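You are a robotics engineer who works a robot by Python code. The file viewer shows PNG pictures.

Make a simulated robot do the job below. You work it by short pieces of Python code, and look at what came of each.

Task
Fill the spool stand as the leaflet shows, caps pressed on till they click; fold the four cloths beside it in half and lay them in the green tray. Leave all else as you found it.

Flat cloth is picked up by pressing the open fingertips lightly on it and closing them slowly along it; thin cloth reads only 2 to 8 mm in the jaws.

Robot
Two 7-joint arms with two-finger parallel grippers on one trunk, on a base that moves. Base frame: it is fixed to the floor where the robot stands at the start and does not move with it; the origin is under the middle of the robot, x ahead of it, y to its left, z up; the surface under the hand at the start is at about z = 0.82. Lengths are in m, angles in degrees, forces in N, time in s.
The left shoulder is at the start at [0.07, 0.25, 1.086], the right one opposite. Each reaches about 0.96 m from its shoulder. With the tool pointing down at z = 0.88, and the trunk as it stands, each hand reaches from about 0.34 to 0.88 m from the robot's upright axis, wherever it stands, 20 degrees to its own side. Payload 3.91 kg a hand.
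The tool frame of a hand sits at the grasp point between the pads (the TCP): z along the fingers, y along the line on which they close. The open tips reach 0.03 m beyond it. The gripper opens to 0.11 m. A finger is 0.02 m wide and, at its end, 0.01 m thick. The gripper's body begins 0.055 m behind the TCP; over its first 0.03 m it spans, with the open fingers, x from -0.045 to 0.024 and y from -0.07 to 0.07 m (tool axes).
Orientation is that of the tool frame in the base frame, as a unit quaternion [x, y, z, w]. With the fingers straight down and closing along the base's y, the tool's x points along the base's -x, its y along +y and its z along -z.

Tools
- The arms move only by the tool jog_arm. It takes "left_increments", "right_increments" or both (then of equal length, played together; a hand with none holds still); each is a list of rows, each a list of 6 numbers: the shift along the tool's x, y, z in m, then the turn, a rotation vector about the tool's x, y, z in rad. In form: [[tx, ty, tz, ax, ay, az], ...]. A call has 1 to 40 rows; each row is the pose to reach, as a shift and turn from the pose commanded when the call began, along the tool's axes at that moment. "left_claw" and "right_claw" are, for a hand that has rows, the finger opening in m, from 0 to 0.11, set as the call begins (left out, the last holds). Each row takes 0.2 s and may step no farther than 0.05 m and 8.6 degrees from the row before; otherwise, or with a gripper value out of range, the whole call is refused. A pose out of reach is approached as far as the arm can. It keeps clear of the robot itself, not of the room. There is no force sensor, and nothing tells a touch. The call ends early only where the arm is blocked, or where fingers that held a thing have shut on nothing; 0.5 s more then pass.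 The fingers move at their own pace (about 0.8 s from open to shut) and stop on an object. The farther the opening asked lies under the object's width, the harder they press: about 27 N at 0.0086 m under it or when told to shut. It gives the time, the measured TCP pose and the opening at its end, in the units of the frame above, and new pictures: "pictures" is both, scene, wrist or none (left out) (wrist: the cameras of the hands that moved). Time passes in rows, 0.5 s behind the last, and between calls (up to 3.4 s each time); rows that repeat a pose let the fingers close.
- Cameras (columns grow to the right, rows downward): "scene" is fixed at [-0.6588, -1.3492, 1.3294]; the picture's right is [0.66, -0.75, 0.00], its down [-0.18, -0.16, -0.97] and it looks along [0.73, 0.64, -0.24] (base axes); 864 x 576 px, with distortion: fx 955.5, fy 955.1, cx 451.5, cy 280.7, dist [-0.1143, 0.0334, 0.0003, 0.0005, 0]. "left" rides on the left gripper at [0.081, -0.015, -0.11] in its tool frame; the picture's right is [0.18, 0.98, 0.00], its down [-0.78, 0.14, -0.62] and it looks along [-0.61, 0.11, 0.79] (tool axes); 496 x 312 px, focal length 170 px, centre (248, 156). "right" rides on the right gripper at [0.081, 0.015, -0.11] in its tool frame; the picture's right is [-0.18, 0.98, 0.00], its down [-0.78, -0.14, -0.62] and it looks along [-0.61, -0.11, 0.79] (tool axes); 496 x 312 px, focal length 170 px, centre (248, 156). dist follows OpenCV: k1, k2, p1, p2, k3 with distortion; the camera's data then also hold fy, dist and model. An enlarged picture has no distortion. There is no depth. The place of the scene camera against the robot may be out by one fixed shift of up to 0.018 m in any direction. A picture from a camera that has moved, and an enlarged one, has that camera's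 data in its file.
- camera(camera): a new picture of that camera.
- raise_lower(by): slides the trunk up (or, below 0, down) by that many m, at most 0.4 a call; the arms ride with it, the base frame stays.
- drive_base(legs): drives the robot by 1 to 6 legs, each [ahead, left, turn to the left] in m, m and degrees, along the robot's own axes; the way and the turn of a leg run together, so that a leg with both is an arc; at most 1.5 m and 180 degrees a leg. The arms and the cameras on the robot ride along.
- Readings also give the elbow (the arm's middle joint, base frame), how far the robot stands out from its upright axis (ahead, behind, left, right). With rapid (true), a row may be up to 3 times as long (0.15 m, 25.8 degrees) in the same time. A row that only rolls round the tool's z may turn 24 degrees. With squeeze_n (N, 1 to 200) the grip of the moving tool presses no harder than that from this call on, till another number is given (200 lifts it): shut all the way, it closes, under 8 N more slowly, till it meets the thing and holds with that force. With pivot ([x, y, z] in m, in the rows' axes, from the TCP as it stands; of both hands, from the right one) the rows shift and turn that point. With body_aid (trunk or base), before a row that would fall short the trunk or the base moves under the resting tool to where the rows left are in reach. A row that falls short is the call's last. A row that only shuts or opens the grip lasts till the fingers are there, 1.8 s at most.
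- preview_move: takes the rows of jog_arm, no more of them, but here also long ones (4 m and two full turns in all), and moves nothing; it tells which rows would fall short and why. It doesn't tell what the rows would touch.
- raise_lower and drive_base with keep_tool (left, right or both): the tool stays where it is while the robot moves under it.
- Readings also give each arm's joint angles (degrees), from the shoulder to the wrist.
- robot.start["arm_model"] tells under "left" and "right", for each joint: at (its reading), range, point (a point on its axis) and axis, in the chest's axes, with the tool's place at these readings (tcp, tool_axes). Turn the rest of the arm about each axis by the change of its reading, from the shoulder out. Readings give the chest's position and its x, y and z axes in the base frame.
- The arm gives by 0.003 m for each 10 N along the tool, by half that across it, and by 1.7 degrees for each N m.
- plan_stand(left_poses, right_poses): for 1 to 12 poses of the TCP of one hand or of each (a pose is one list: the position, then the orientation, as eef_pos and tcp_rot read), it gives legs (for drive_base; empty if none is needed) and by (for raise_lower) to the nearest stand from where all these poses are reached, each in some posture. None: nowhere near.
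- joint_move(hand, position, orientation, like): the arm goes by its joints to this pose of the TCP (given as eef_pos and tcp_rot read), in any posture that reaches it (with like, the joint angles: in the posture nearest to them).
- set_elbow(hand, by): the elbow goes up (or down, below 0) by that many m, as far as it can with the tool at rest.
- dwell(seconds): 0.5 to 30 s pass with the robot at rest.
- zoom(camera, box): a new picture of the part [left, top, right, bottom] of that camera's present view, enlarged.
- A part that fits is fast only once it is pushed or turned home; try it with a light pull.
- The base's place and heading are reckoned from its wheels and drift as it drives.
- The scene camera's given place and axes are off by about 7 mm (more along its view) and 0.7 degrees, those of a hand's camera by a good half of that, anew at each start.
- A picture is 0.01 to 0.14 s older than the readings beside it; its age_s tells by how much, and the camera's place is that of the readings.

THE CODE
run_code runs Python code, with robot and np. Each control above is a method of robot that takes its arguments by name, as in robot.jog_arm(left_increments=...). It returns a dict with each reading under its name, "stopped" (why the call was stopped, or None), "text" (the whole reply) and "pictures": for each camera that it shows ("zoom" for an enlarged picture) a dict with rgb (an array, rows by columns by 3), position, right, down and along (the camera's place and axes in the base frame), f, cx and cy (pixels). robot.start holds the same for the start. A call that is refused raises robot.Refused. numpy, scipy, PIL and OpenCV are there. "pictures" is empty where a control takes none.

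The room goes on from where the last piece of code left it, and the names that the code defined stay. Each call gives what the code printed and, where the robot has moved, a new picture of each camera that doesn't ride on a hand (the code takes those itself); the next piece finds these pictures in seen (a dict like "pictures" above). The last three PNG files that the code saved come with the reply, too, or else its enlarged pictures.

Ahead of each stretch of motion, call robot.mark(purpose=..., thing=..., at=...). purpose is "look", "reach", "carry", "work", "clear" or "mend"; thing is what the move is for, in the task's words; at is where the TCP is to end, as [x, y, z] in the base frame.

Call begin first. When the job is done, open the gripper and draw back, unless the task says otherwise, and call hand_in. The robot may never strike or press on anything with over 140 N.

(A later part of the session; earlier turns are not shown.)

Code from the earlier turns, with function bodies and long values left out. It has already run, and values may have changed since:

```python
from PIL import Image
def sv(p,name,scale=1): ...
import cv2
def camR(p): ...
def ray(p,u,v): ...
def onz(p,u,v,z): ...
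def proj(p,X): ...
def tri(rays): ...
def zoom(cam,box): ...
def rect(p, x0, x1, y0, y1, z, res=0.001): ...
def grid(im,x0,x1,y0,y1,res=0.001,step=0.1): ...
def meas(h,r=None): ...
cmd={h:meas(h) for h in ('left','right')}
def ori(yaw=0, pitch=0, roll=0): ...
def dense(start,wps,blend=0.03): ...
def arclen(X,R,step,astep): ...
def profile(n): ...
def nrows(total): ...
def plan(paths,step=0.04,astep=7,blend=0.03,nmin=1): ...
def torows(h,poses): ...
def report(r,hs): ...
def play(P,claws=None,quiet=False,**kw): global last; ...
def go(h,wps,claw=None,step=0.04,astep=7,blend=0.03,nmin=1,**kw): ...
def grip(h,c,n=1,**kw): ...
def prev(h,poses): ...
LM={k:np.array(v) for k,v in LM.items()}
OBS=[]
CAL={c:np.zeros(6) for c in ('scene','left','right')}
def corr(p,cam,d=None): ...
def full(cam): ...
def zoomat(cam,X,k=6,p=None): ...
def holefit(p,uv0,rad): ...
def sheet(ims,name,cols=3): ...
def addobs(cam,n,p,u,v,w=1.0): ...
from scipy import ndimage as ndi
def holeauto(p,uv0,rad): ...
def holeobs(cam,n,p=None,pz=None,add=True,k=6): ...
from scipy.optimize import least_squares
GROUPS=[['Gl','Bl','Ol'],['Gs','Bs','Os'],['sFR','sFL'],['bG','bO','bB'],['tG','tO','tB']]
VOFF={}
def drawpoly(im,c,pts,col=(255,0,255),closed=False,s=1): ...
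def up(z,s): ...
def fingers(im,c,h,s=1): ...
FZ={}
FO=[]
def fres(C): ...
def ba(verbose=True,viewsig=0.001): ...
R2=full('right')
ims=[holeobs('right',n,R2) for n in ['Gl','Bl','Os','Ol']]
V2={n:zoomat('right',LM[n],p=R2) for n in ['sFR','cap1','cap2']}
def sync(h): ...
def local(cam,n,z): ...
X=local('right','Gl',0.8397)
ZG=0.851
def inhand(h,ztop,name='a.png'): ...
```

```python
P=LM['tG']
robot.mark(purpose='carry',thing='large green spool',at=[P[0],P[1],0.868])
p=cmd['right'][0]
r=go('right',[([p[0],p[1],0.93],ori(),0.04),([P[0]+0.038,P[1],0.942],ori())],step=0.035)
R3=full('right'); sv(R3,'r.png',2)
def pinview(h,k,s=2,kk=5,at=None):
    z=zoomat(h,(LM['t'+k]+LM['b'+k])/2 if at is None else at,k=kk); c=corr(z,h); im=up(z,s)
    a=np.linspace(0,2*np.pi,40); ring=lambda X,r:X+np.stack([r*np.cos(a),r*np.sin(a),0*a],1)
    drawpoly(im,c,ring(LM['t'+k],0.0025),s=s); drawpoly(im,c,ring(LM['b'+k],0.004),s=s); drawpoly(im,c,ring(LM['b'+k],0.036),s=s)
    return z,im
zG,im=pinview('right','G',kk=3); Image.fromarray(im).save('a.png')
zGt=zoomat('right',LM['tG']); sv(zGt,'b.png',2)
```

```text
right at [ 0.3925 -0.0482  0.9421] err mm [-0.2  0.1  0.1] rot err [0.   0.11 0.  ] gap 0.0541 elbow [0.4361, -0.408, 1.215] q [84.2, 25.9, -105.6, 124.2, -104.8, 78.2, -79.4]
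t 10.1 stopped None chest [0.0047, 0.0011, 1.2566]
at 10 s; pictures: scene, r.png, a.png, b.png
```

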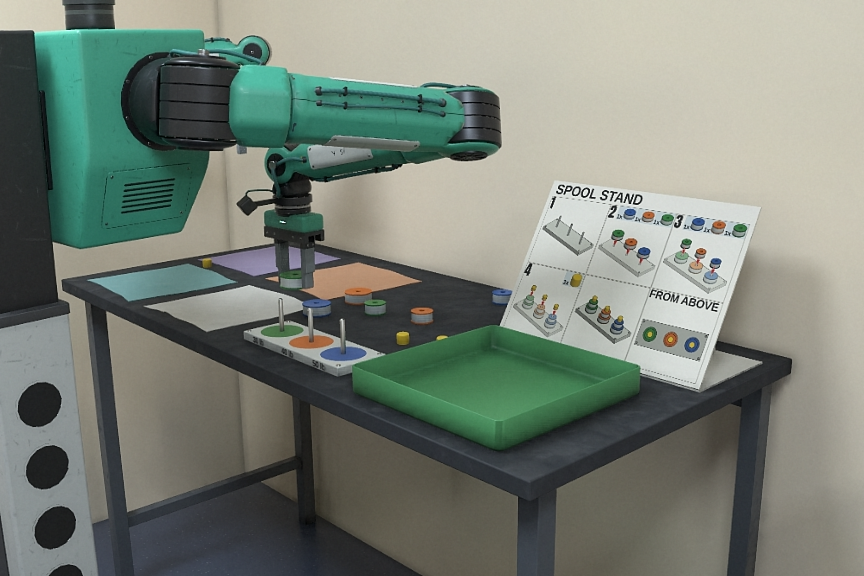

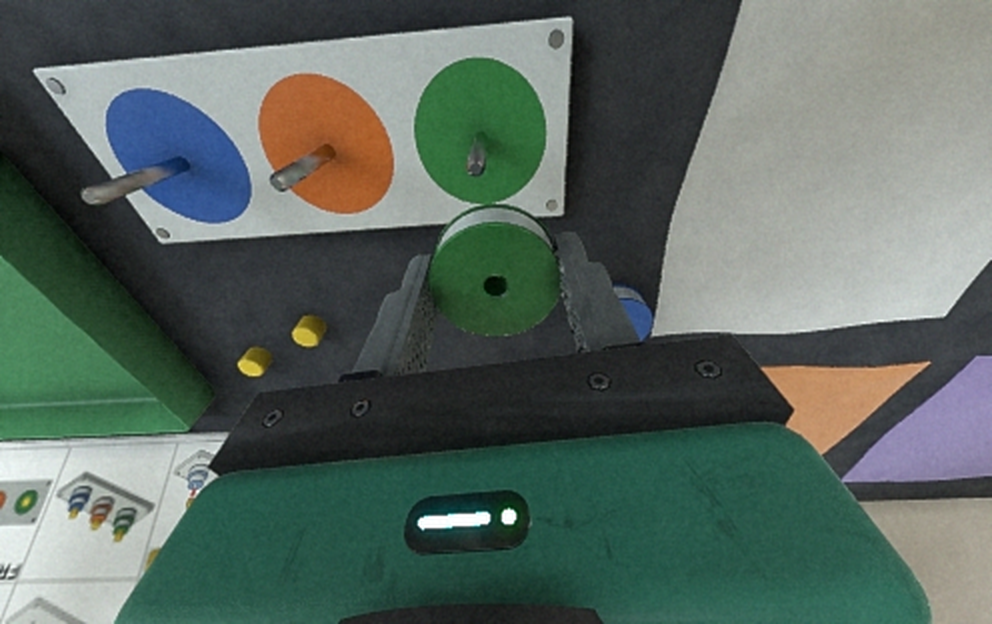

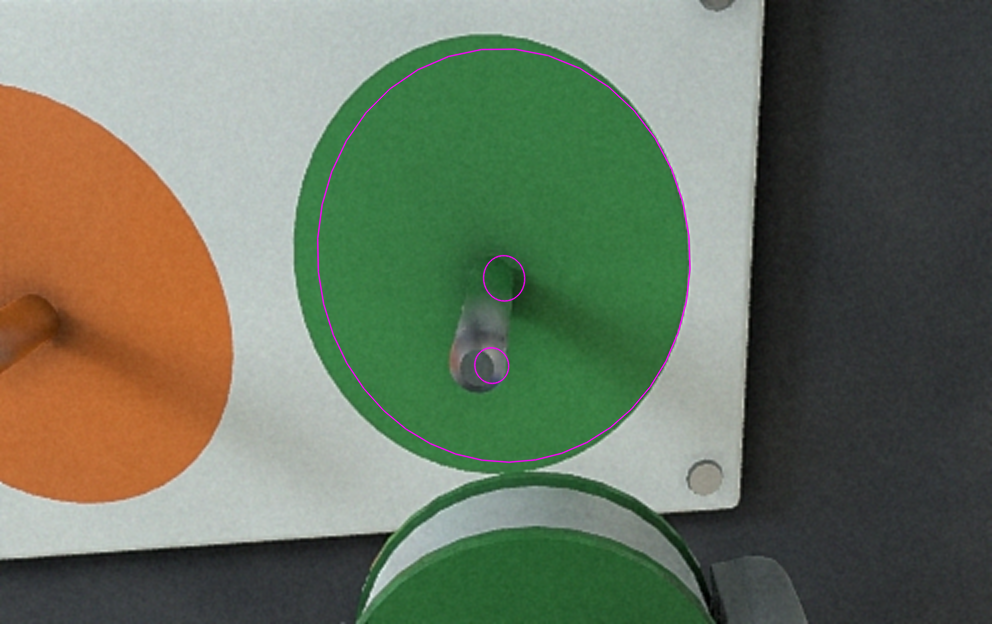

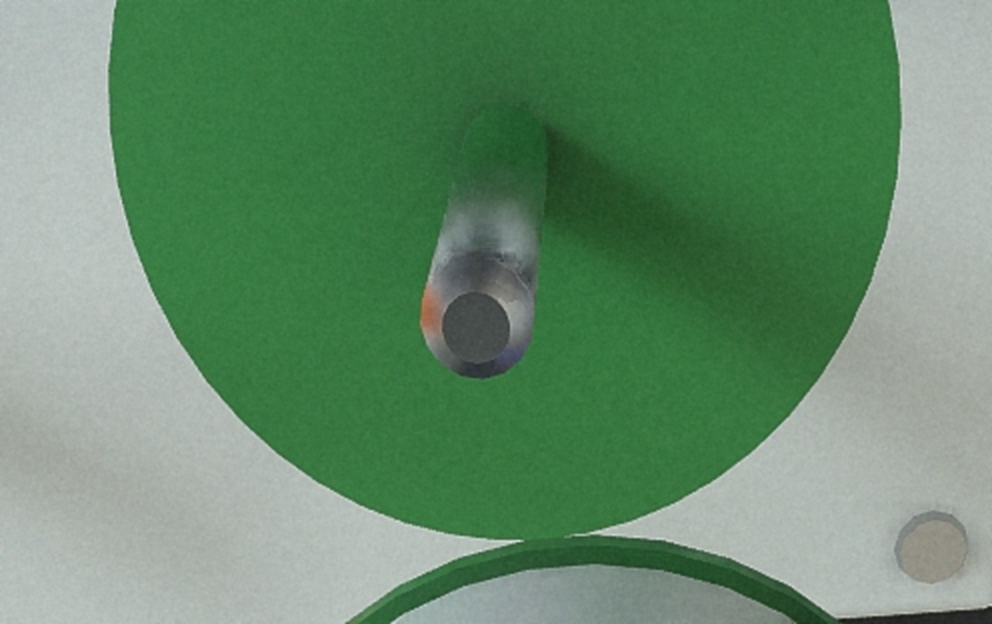

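```python
V3={n:zoomat('right',LM[n],p=R3) for n in ['tO','tB','sFR','sFL']}
sheet([up(v,1.5) for v in V3.values()],'a.png',2)
def discfit(cam,k,zb):
    z=zoomat(cam,LM['b'+k],k=3); c=corr(z,cam); im=np.asarray(z['rgb']).astype('float32')
    sat=cv2.GaussianBlur((im.max(2)-im.min(2))/(im.max(2)+1),(0,0),0.6)
    pts=[]
    for a in np.linspace(0,2*np.pi,90,endpoint=False):
        rr=np.linspace(0.031,0.044,131); X=LM['b'+k]+np.stack([rr*np.cos(a),rr*np.sin(a),0*rr],1); uv=proj(c,X)
        if uv.min()<2 or uv[:,0].max()>493 or uv[:,1].max()>309: continue
        s=ndi.map_coordinates(sat,[uv[:,1],uv[:,0]],order=1)
        if s[:10].mean()<0.35 or s[-10:].mean()>0.15: continue
        i=np.argmax(s<(s[:10].mean()+s[-10:].mean())/2); pts.append(onz(c,*uv[i],zb)[:2])
    pts=np.array(pts); f=least_squares(lambda x:np.linalg.norm(pts-x[:2],axis=1)-x[2],[*LM['b'+k][:2],0.038],loss='soft_l1',f_scale=0.0002)
    print(k,len(pts),f.x,np.abs(f.fun).mean()); return z,proj(c,[*f.x[:2],zb])[0]
for k in 'GOB':
    z,uv=discfit('right',k,LM['bG'][2]); addobs('right','b'+k,z,*uv)
addobs('right','tG',zGt,237.75,163.75)
print(onz(corr(zGt,'right'),237.75,163.75,LM['tG'][2]))
```

```text
G 86 [ 0.3545 -0.0507  0.0382] 0.00015569008870426084
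O 85 [ 0.346  -0.1412  0.0382] 3.716237140556535e-05
B 86 [ 0.3375 -0.2318  0.0383] 4.2719327405885845e-05
[ 0.3547 -0.0505  0.8934]
at 10 s; pictures: a.png
```

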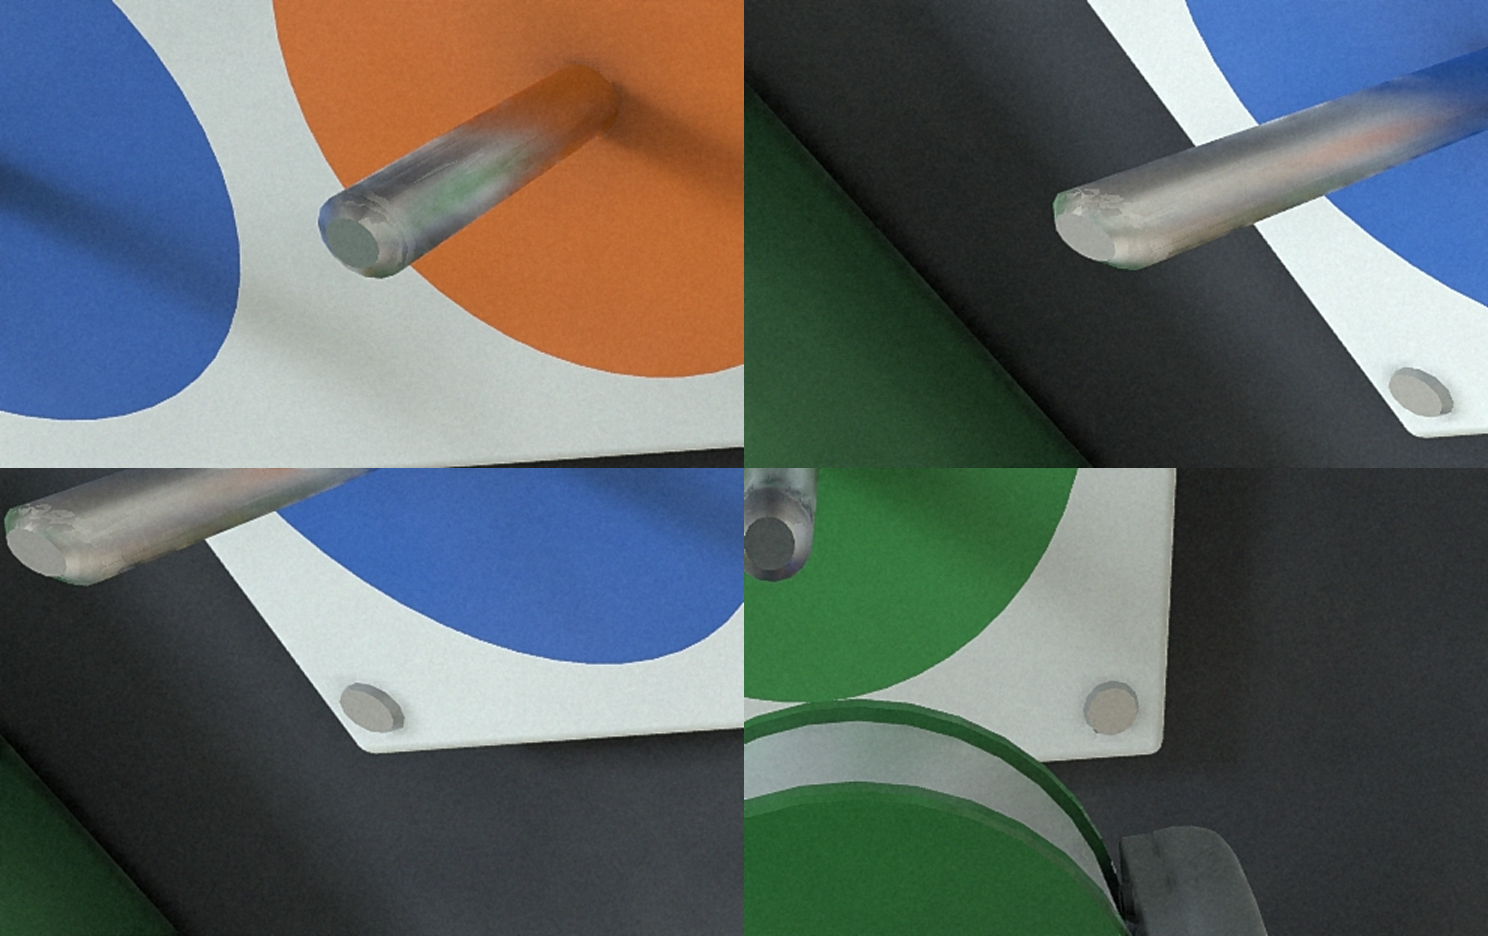

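```python
f15=lambda u,v:((u+.5)/1.5-.5,(v+.5)/1.5-.5)
addobs('right','tO',V3['tO'],*f15(351.5,243)); addobs('right','tB',V3['tB'],*f15(1085-744,238))
addobs('right','sFR',V3['sFR'],*f15(367,712-468)); addobs('right','sFL',V3['sFL'],*f15(1110.5-744,711-468))
ba()
def localLM(cam,n,t=None):
    # landmark in the frame in which this view's told pose is exact
    t=t or max(o['t'] for o in OBS if o['cam']==cam)
    p=[o for o in OBS if o['cam']==cam and o['t']==t][-1]['p']
    a=corr(p,cam,CAL[cam]+VOFF[cam,t]); b=corr(p,cam)
    return np.array(b['position'])+camR(b).T@(camR(a)@(LM[n]-a['position']))
for n in ['tG','bG','tO','bO','tB','bB']: print(n,localLM('right',n))
tG2,zz=inhand('right',meas('right')[0][2]-0.0116)
```

```text
scene mm [-8.3  8.7 -8.2] deg [0.21 0.21 0.26]
left mm [-4.6 -0.7 -2.7] deg [ 0.43 -0.09  0.19]
right mm [-0.3 -0.2  3.4] deg [-0.18  0.3  -0.5 ]
Bl [0.5078 0.0333 0.8401]  Bs [ 0.8088 -0.1921  0.8406]  Gl [ 0.4815 -0.1602  0.8402]  Gs [ 0.5849 -0.0516  0.8404]  Ol [0.6248 0.0384 0.8402]  Os [ 0.6005 -0.1619  0.8403]  bB [ 0.3371 -0.2293  0.834 ]  bG [ 0.3541 -0.0496  0.834 ]  bO [ 0.3456 -0.1395  0.834 ]  sFL [ 0.4001 -0.0118  0.8354]  sFR [ 0.3752 -0.2751  0.8354]  tB [ 0.3372 -0.2293  0.8942]  tG [ 0.3541 -0.0496  0.8941]  tO [ 0.3457 -0.1395  0.8942]
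rms mm 0.08668736817542508 worst [('right', 'Bl', 0.0, [-0.27, 0.11]), ('right', 'sFL', 0.0, [0.12, -0.24]), ('scene', 'tO', 0.0, [-0.24, 0.04])]
fingers [[0.6, -0.1], [-0.4, -0.6], [-0.2, 0.6], [-0.3, -0.1], [-0.3, 0.3], [-0.3, 0.3], [0.3, 0.2], [0.4, -0.8]]
views {('left', 0.0): [0.2, -0.2, 0.1], ('left', 2.7): [-0.6, -0.2, 0.0], ('right', 0.0): [-0.6, 0.1, 0.5], ('right', 2.7): [-0.5, 0.3, -0.1], ('right', 5.8): [1.2, 0.3, -0.5], ('right', 10.1): [0.6, -0.4, -0.1]}
tG [ 0.3545 -0.0504  0.8943]
bG [ 0.3544 -0.0505  0.8342]
tO [ 0.346  -0.1403  0.8945]
bO [ 0.346  -0.1404  0.8343]
tB [ 0.3376 -0.2301  0.8946]
bB [ 0.3375 -0.2302  0.8344]
in hand (tool) [-0.0008 -0.0004  0.0116]
at 10 s; pictures: a.png
```

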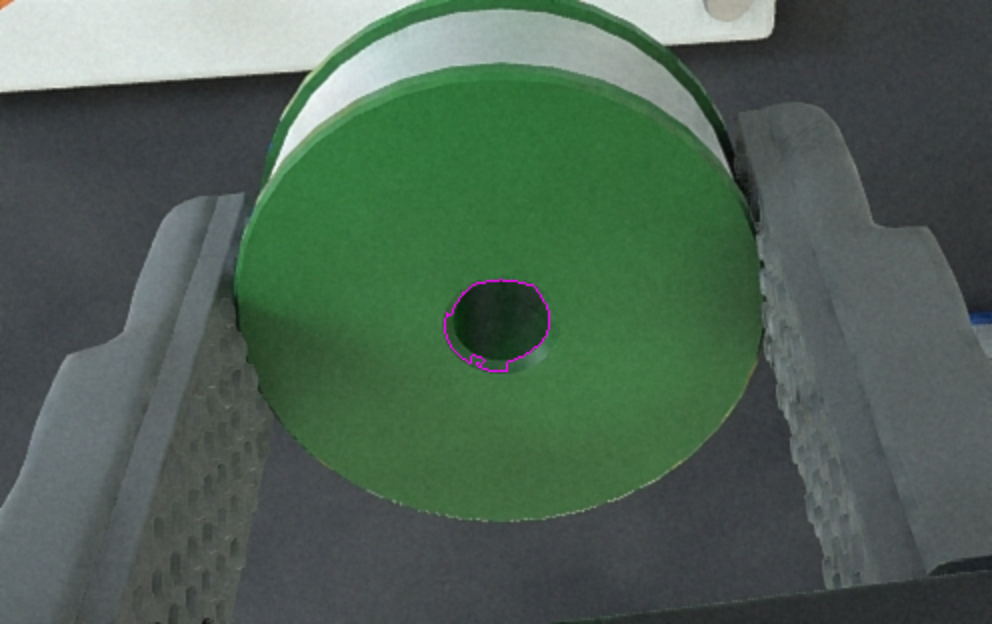

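```python
T=np.array([0.3535,-0.0501])
r=go('right',[([T[0]+0.004,T[1],0.941],ori(),0.008),([T[0],T[1],0.9325],ori())],step=0.025)
zs=zoomat('scene',LM['tG']); sv(zs,'a.png',1.5)
z,uv=discfit('right','G',0.8342)
z,uv=discfit('right','O',0.8342)
sv(full('right'),'r.png',2)
```

```text
right at [ 0.3539 -0.0499  0.9322] err mm [ 0.4  0.2 -0.3] rot err [-0.11  0.23  0.  ] gap 0.0541 elbow [0.436, -0.4029, 1.2021] q [82.3, 25.2, -107.2, 129.0, -108.6, 78.9, -73.3]
t 10.9 stopped None chest [0.0047, 0.0013, 1.2566]
G 56 [ 0.3545 -0.0504  0.0379] 3.289856479725518e-05
O 85 [ 0.3461 -0.1404  0.038 ] 3.647791807726898e-05
at 11 s; pictures: scene, a.png, r.png
```

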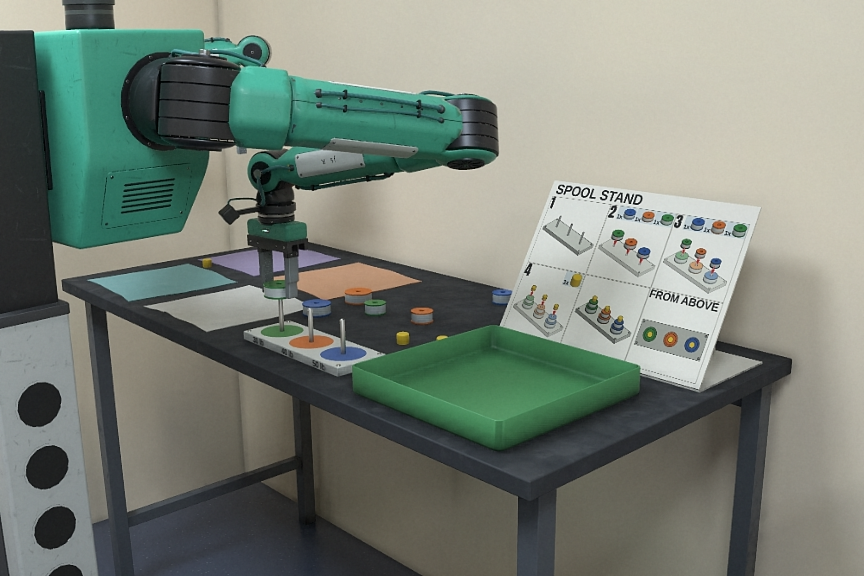

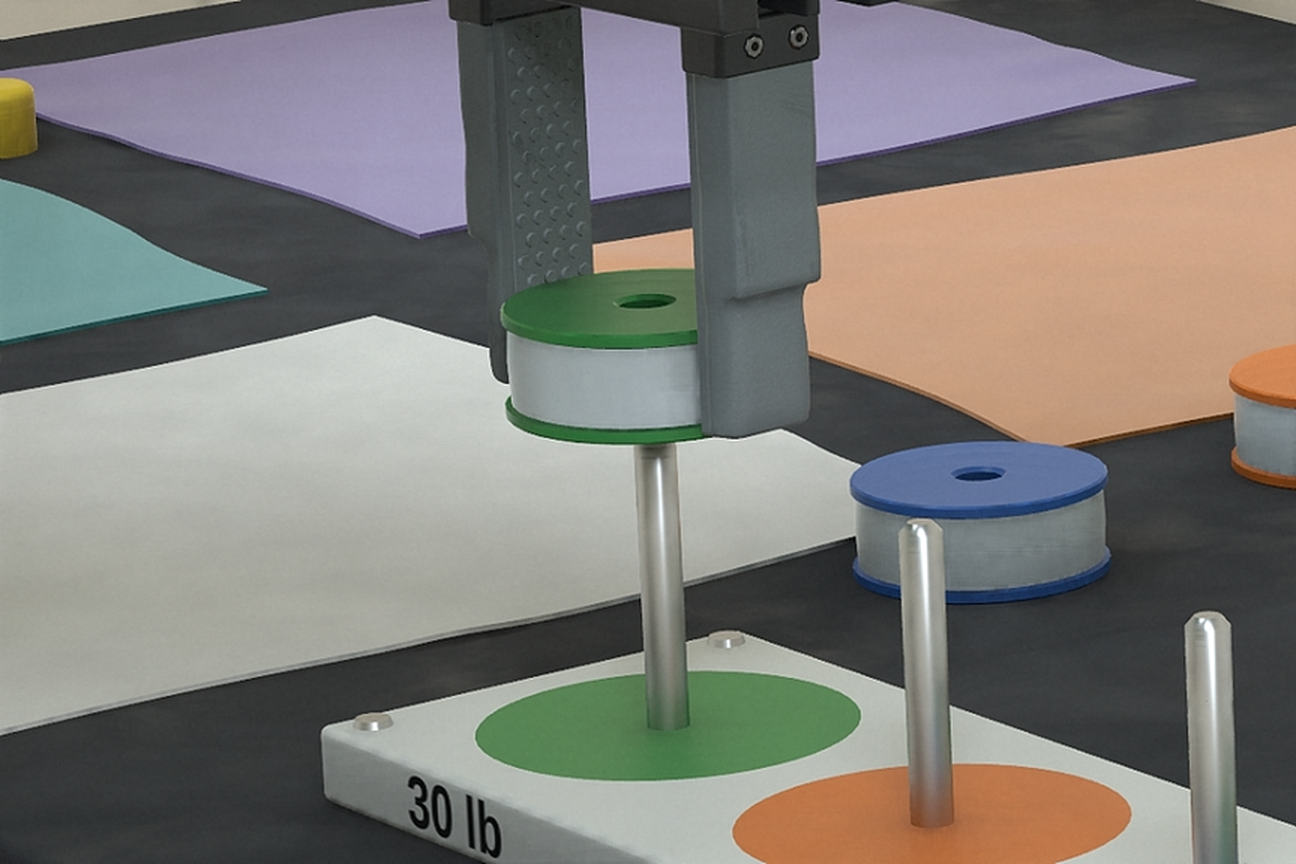

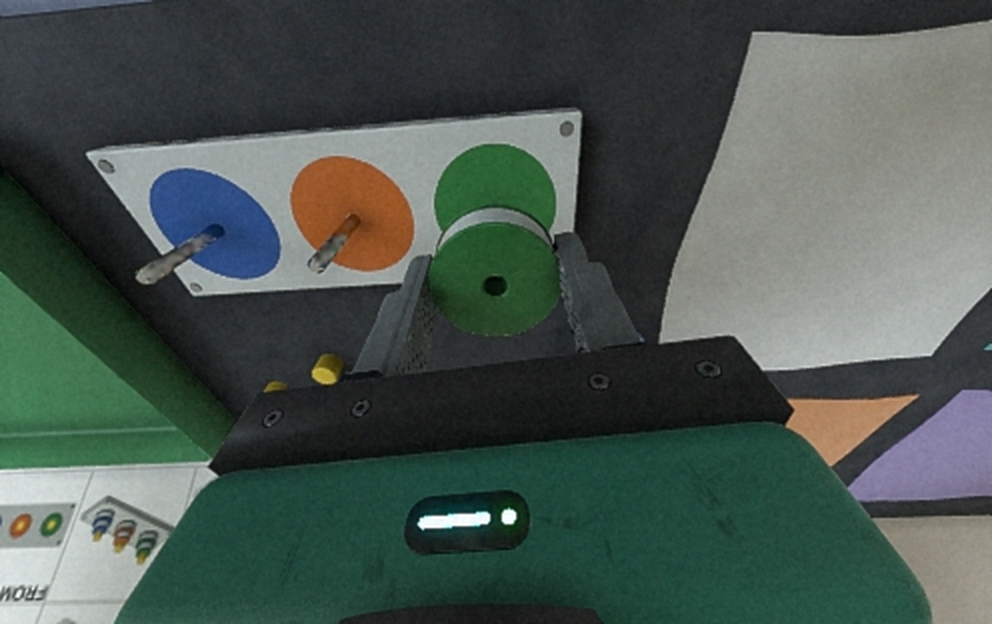

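```python
T=np.array([0.3537,-0.0506])
r=go('right',[([T[0],T[1],0.922],ori())],step=0.006)
r=go('right',[([T[0],T[1],0.869],ori())],step=0.02)
sv(zoomat('scene',LM['bG']+[0,0,0.03]),'a.png')
```

```text
right at [ 0.3537 -0.0498  0.9218] err mm [ 0.   0.8 -0.2] rot err [-0.11  0.11  0.  ] gap 0.0541 elbow [0.435, -0.402, 1.1948] q [81.3, 25.0, -108.0, 128.4, -110.1, 78.4, -73.4]
t 11.9 stopped None chest [0.0047, 0.0014, 1.2566]
right at [ 0.3542 -0.0505  0.8682] err mm [ 0.5  0.1 -0.8] rot err [-0.11  0.11  0.  ] gap 0.0541 elbow [0.4321, -0.3969, 1.166] q [77.1, 24.1, -112.5, 124.3, -116.2, 74.8, -73.9]
t 13.1 stopped None chest [0.0049, 0.0011, 1.2559]
at 13 s; pictures: scene, a.png
```

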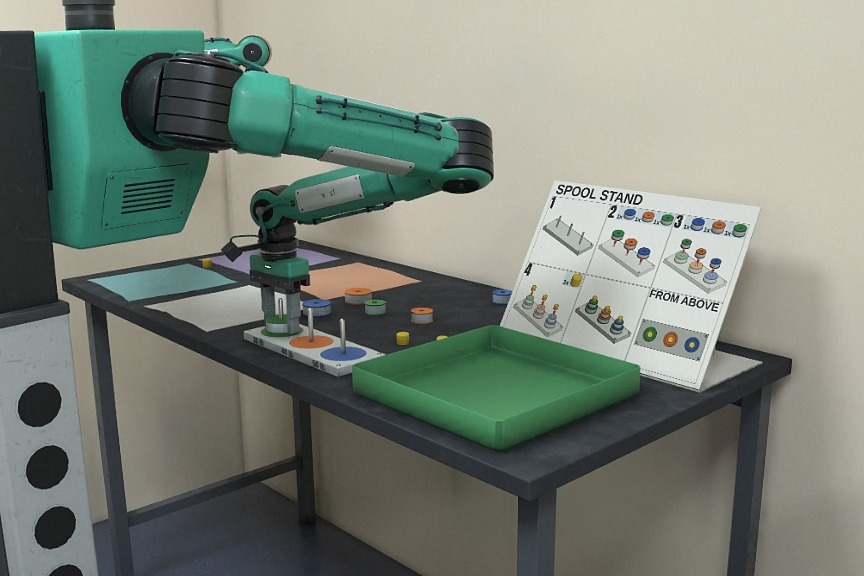

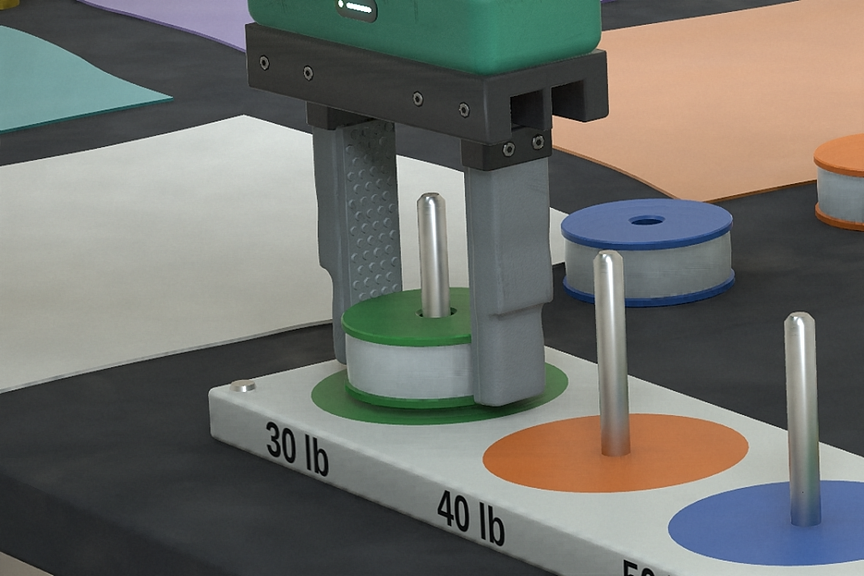

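```python
def release(h,thing,claw):
    p=cmd[h][0]; robot.mark(purpose='clear',thing=thing,at=[p[0],p[1],0.94]); grip(h,claw,quiet=True)
def reach(h,n,thing,zg,claw=None,zpre=0.905,zup=0.955,o=None):
    X=LM[n]; p=cmd[h][0]; o=o or ori()
    robot.mark(purpose='reach',thing=thing,at=[X[0],X[1],zg])
    go(h,[([p[0],p[1],zup],cmd[h][1],0.025),([X[0],X[1],max(zup-0.01,zpre+0.02)],o,0.04),([X[0],X[1],zpre],o)],claw=claw)
release('right','large green spool',0.072)
reach('right','Ol','large orange spool',0.852)
Rk=full('right'); sv(Rk,'r.png',2)
sheet([holeobs('right','Ol',Rk,k=4)],'a.png',1)
print(local('right','Ol',0.840))
```

```text
right at [0.625  0.0386 0.9046] err mm [ 0.2  0.2 -0.4] rot err [-0.11  0.23  0.  ] gap 0.0722 elbow [0.464, -0.2848, 1.192] q [81.3, 7.8, -101.5, 73.5, -95.0, 75.5, -112.8]
t 16.5 stopped None chest [0.0057, 0.0017, 1.2561]
[0.6252 0.0352 0.84  ]
at 17 s; pictures: scene, r.png, a.png
```

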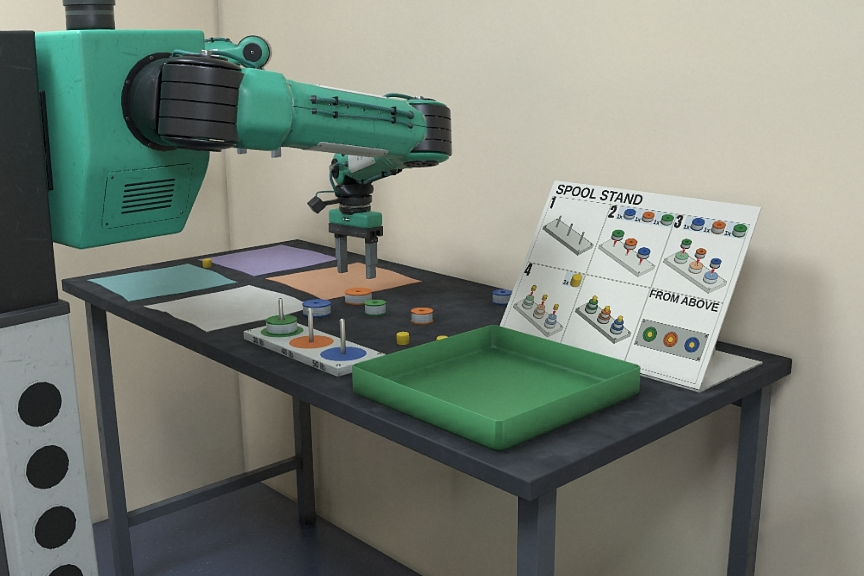

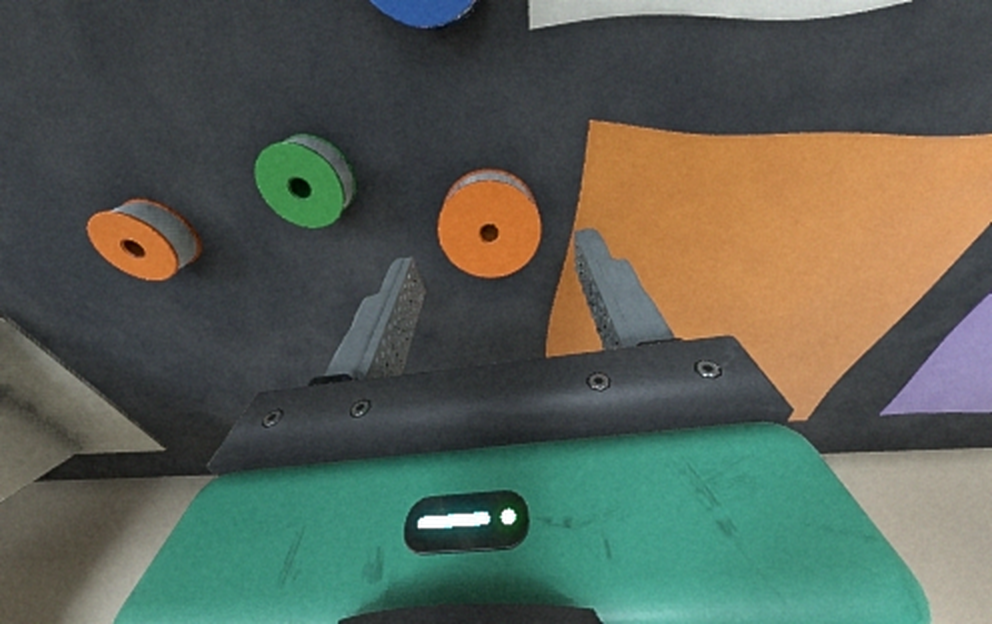

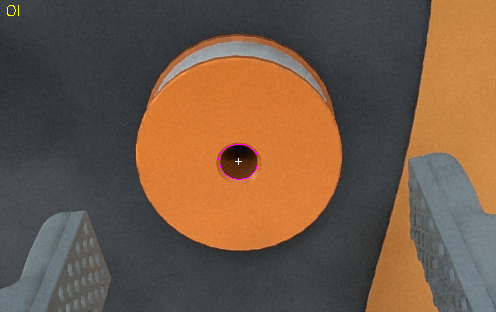

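```python
def rimfit(z,cam,X0,Rr,fixz=False,arc=95,show=None):
    c=corr(z,cam); im=np.asarray(z['rgb']).astype('float32')
    sat=cv2.GaussianBlur((im.max(2)-im.min(2))/(im.max(2)+5),(0,0),0.6)
    d=X0-c['position']; a0=np.arctan2(d[1],d[0]); U=[]
    for a in a0+np.radians(np.linspace(-arc,arc,80)):
        rr=np.linspace(Rr-0.005,Rr+0.005,101); X=X0+np.stack([rr*np.cos(a),rr*np.sin(a),0*rr],1); uv=proj(c,X)
        if uv.min()<2 or uv[:,0].max()>493 or uv[:,1].max()>309: continue
        s=ndi.map_coordinates(sat,[uv[:,1],uv[:,0]],order=1)
        if s[:10].mean()<0.35 or s[-10:].mean()>0.28: continue
        v=ndi.map_coordinates(cv2.GaussianBlur(im.max(2)-im.min(2),(0,0),0.6),[uv[:,1],uv[:,0]],order=1)
        i=np.argmax(v<(v[:10].mean()+v[-10:].mean())/2); U.append(uv[i])
    rays=np.array([ray(c,*u)[1] for u in U]); o=c['position']
    def f(x):
        zz=X0[2] if fixz else x[2]; P=o+rays*((zz-o[2])/rays[:,2:])
        return np.linalg.norm(P[:,:2]-x[:2],axis=1)-(x[2] if fixz else Rr)
    s=least_squares(f,[X0[0],X0[1],Rr if fixz else X0[2]],loss='soft_l1',f_scale=0.0002,x_scale=0.001)
    print('rim',len(U),s.x,'res mm',round(np.abs(s.fun).mean()*1000,3)); return s.x
X=local('right','Ol',0.840)
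zO=zoomat('right',X,k=4)
rimfit(zO,'right',X-[0,0,0.0007],0.028); rimfit(zO,'right',X-[0,0,0.0007],0.028,True)
pz=[o for o in OBS if o['n']=='Gl'][-1]
p,R=meas('right')
def pick(h,X,zg,claw=None,o=None):
    o=o or cmd[h][1]; p=cmd[h][0]
    go(h,[([X[0],X[1],(p[2]+zg)/2],o,0.015),([X[0],X[1],zg],o)],claw=claw,step=0.025,quiet=True)
    grip(h,0.0)
pick('right',X,0.852)
tO,zz=inhand('right',0.840)
p,R=meas('right'); x=rimfit(zz,'right',np.array([p[0],p[1],0.8393]),0.028); print(R.inv().apply(x-p))
```

```text
rim 80 [0.6252 0.0353 0.841 ] res mm 0.044
rim 80 [0.626  0.0351 0.0283] res mm 0.044
right at [0.6255 0.0343 0.8524] err mm [ 0.3 -0.9  0.4] rot err [ 0.   -0.11  0.  ] gap 0.0543 elbow [0.459, -0.279, 1.164] q [77.2, 6.9, -103.4, 70.0, -97.6, 71.6, -114.2]
t 19.4 stopped None chest [0.0056, 0.0019, 1.2561]
in hand (tool) [0.0005 0.0001 0.0124]
rim 80 [0.6267 0.0342 0.8392] res mm 0.093
[-0.0012 -0.0001  0.0132]
at 19 s; pictures: scene, a.png
```

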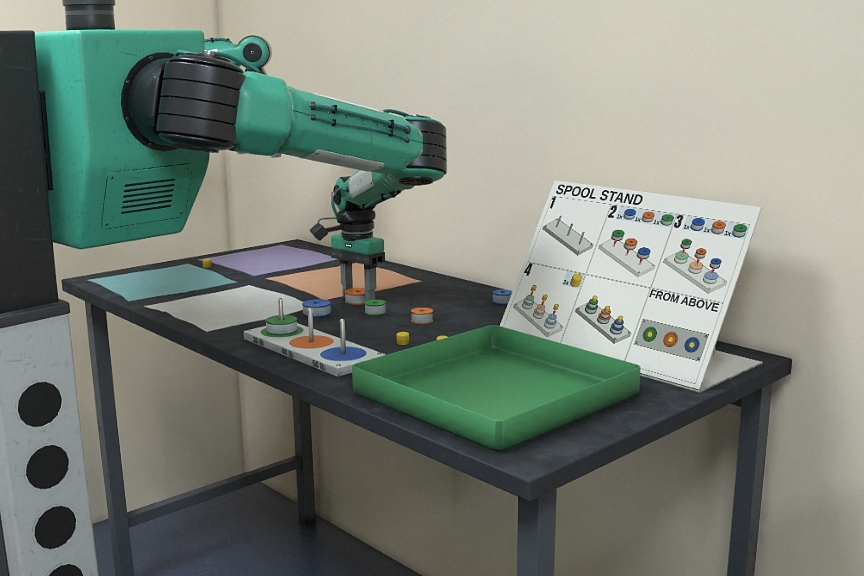

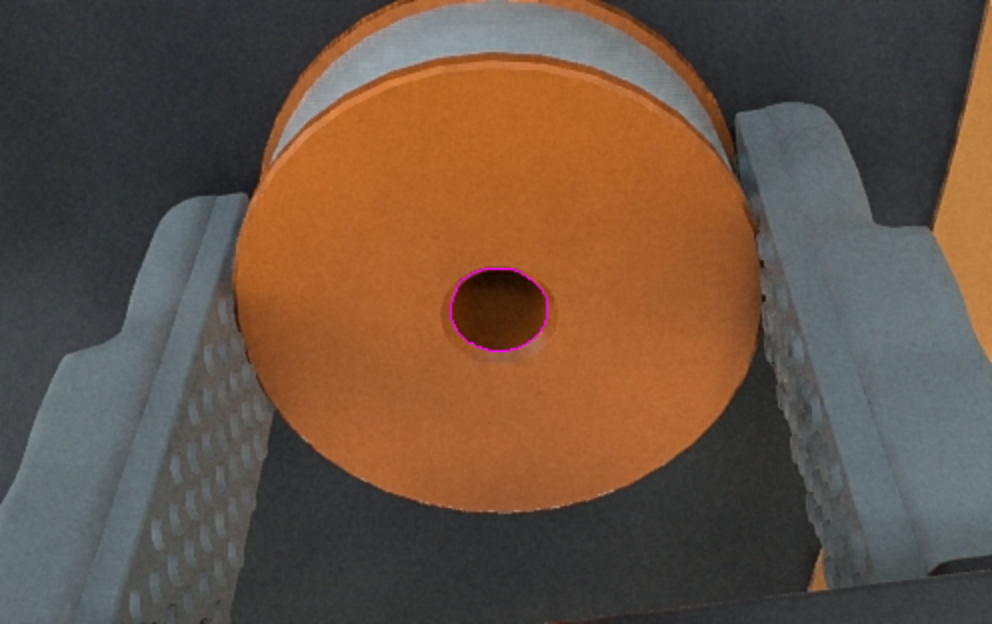

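```python
def carry(h,thing,T,zh,zend,zup=0.95,o=None):
    p=cmd[h][0]; o=o or ori()
    robot.mark(purpose='carry',thing=thing,at=[T[0],T[1],zend])
    go(h,[([p[0],p[1],zup-0.01],cmd[h][1],0.05),([T[0],T[1],zup],o,0.02),([T[0],T[1],zh],o)])
def sideview(k,name='a.png',dz=0):
    z=zoomat('scene',LM['t'+k]+[0,0,dz]); c=corr(z,'scene'); im=up(z,3)
    drawpoly(im,c,[LM['b'+k],LM['b'+k]+[0,0,0.11]],s=3)
    u,v=(proj(c,LM['t'+k]+[0,0,dz])[0]*3).astype(int)
    Image.fromarray(im[max(0,v-450):v+450,max(0,u-500):u+500]).save(name); return z
carry('right','large orange spool',[0.3457,-0.1404],0.934,0.87)
z,uv=discfit('right','O',0.8342)
sideview('O')
p,R=meas('right'); tO,zz=inhand('right',p[2]-0.0134,'b.png')
```

```text
right at [ 0.346  -0.1404  0.934 ] err mm [0.3 0.  0. ] rot err [-0.23  0.    0.11] gap 0.0543 elbow [0.3819, -0.498, 1.215] q [83.6, 40.9, -110.4, 137.0, -111.9, 77.4, -80.6]
t 22.8 stopped None chest [0.0048, 0.0007, 1.2564]
O 58 [ 0.3456 -0.1401  0.038 ] 6.779124476415243e-05
in hand (tool) [-0.0003 -0.0006  0.0134]
at 23 s; pictures: scene, a.png, b.png
```

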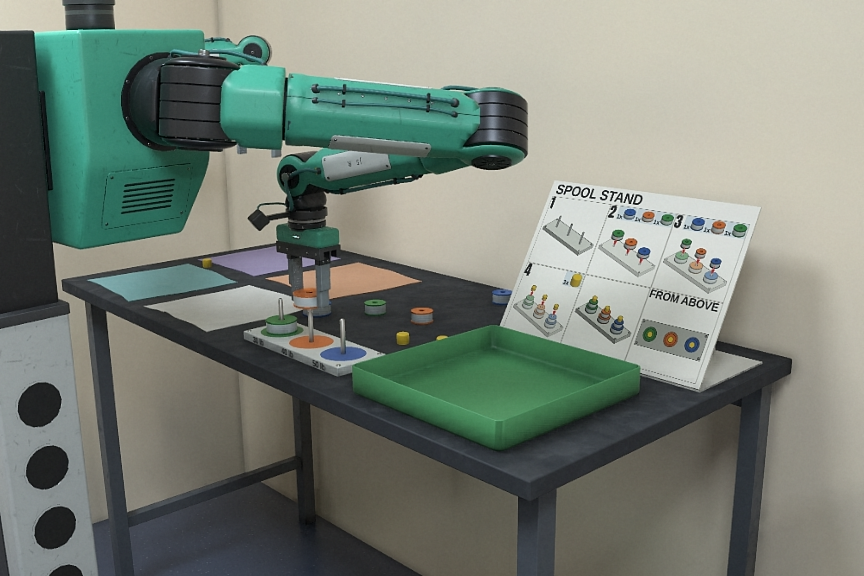

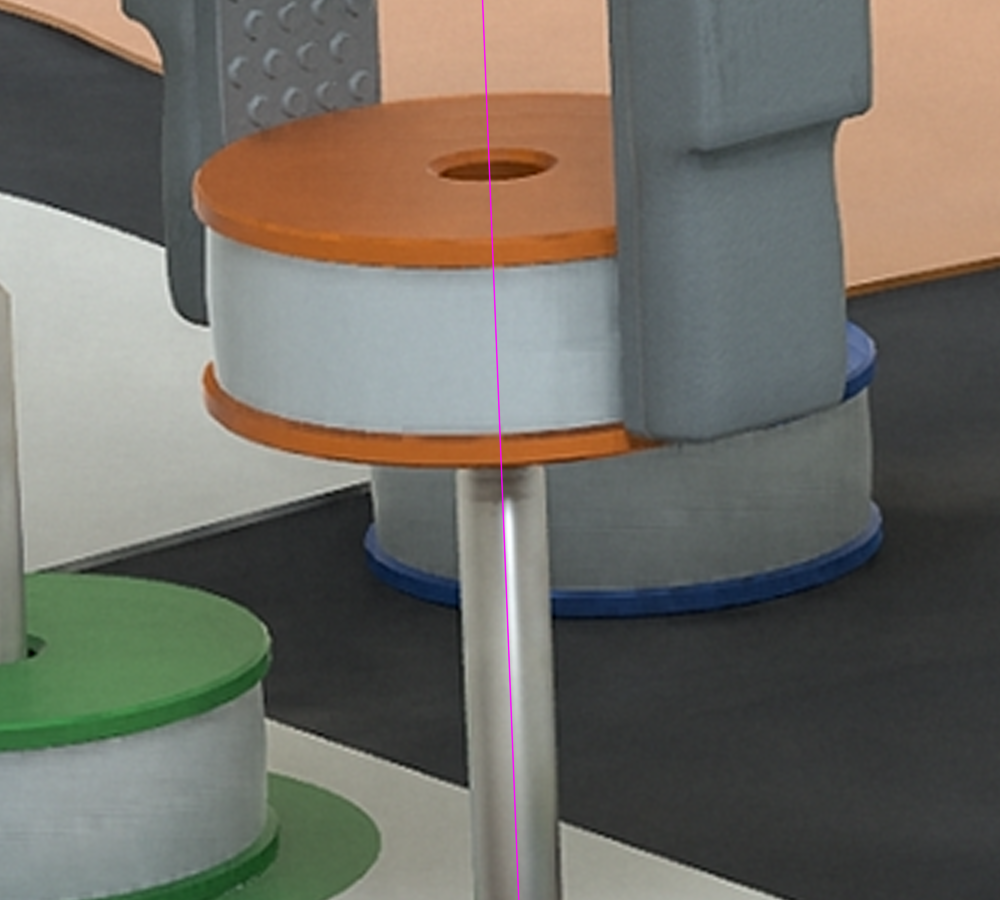

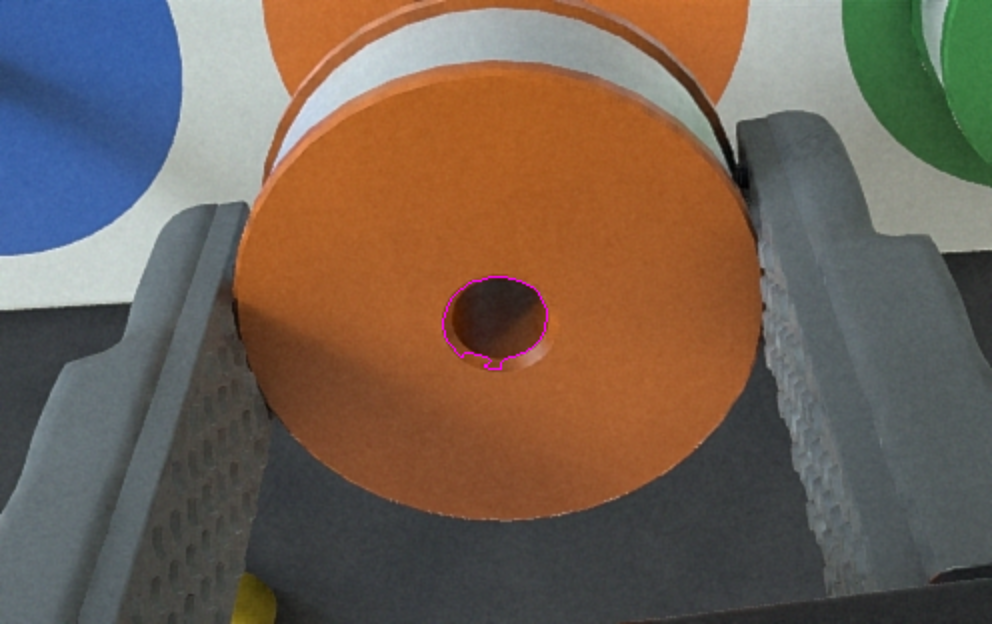

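```python
def slide(h,T,zend):
    p,R=cmd[h]; z0=p[2]; zs=[z0-0.004,z0-0.008,z0-0.013]
    n=max(2,int(np.ceil((zs[-1]-zend)/0.016)))
    zs+=list(zs[-1]+(zend-zs[-1])*profile(n+1)[0])
    return play({h:[(np.array([T[0],T[1],z]),R) for z in zs]})
r=slide('right',[0.3452,-0.140],0.8697)
assert abs(meas('right')[0][2]-0.8697)<0.002 and not r['stopped']
sv(zoomat('scene',LM['bO']+[0,0,0.03]),'b.png')
release('right','large orange spool',0.070)
reach('right','Bl','large blue spool',0.852)
Rk=full('right'); sv(Rk,'r.png',2)
sheet([holeobs('right','Bl',Rk,k=4)],'a.png',1)
X=local('right','Bl',0.840); print(X)
rimfit(zoomat('right',X,k=4),'right',X-[0,0,0.0007],0.028)
```

```text
right at [ 0.3453 -0.1403  0.8688] err mm [ 0.1 -0.3 -0.9] rot err [-0.34  0.    0.11] gap 0.0543 elbow [0.3802, -0.49, 1.174] q [76.6, 39.5, -114.4, 131.7, -121.0, 73.9, -81.0]
t 24.8 stopped None chest [0.0048, 0.0007, 1.2564]
right at [0.5083 0.0335 0.9048] err mm [ 0.5  0.2 -0.2] rot err [-0.34  0.    0.11] gap 0.0704 elbow [0.4589, -0.3219, 1.1939] q [81.6, 13.1, -104.0, 96.7, -100.5, 75.6, -94.0]
t 27.8 stopped None chest [0.0054, 0.0015, 1.2563]
[0.5083 0.0312 0.84  ]
rim 80 [0.5086 0.0314 0.8405] res mm 0.048
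at 28 s; pictures: scene, b.png, r.png, a.png
```

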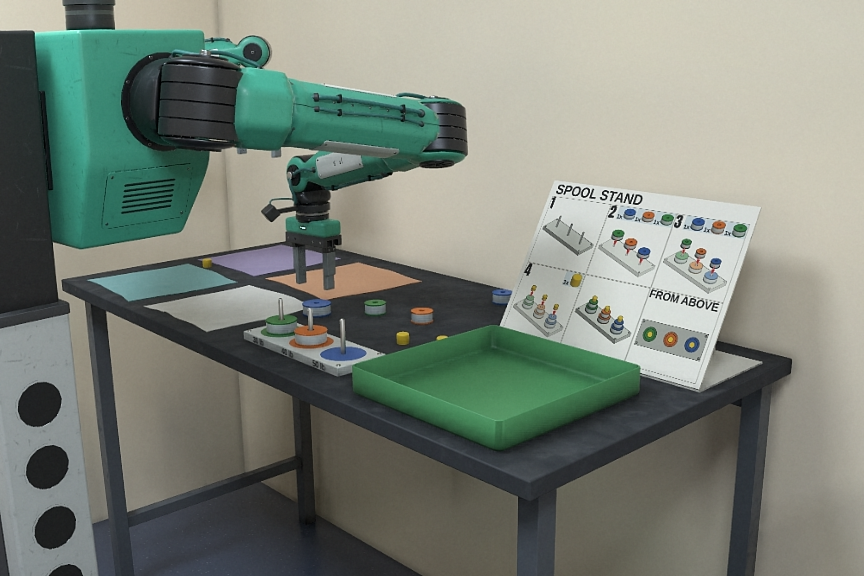

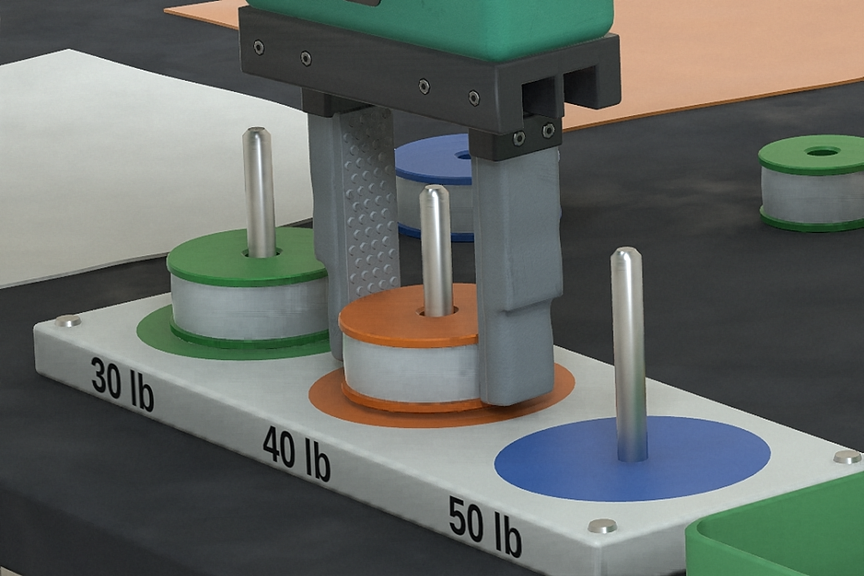

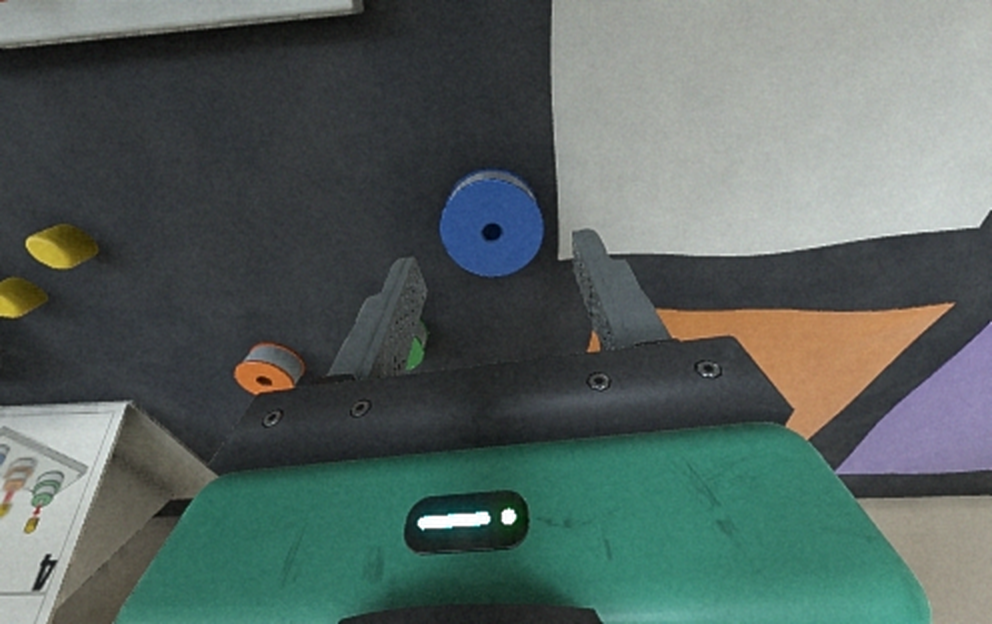

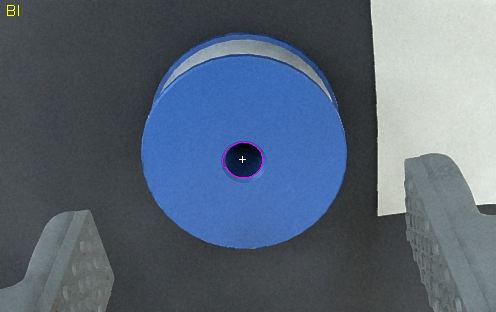

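```python
sync('right')
pick('right',[0.5086,0.0313],0.8525,o=ori())
tB,zz=inhand('right',0.839,'b.png')
r=prev('right',[([0.5,0.03,0.94],ori()),([0.42,-0.1,0.945],ori()),([0.337,-0.23,0.95],ori()),([0.337,-0.23,0.87],ori())])
if r.get('every row is in reach') is not None or 'every row is in reach' in r['text']:
    carry('right','large blue spool',[0.3368,-0.2297],0.934,0.87)
    z,uv=discfit('right','B',0.8342)
    sideview('B')
    p,R=meas('right'); tB,zz=inhand('right',p[2]-0.0136,'b.png')
```

```text
right at [0.5086 0.0318 0.852 ] err mm [ 0.   0.5 -0.5] rot err [0.23 0.23 0.11] gap 0.0535 elbow [0.454, -0.3172, 1.164] q [77.2, 12.4, -106.5, 93.1, -104.2, 71.6, -95.3]
t 30.1 stopped None chest [0.0054, 0.0018, 1.2562]
in hand (tool) [-0.0006 -0.0001  0.013 ]
every row is in reach
right at [ 0.3368 -0.2301  0.9323] err mm [ 0.  -0.4 -1.7] rot err [ 0.11 -0.11  0.11] gap 0.0535 elbow [0.2901, -0.584, 1.2291] q [84.9, 59.1, -114.0, 141.3, -114.8, 74.7, -93.9]
t 32.9 stopped None chest [0.005, 0.0004, 1.2561]
B 56 [ 0.3367 -0.23    0.038 ] 3.9033351103374006e-05
in hand (tool) [-0.0013 -0.0007  0.0136]
at 33 s; pictures: scene, a.png, b.png
```

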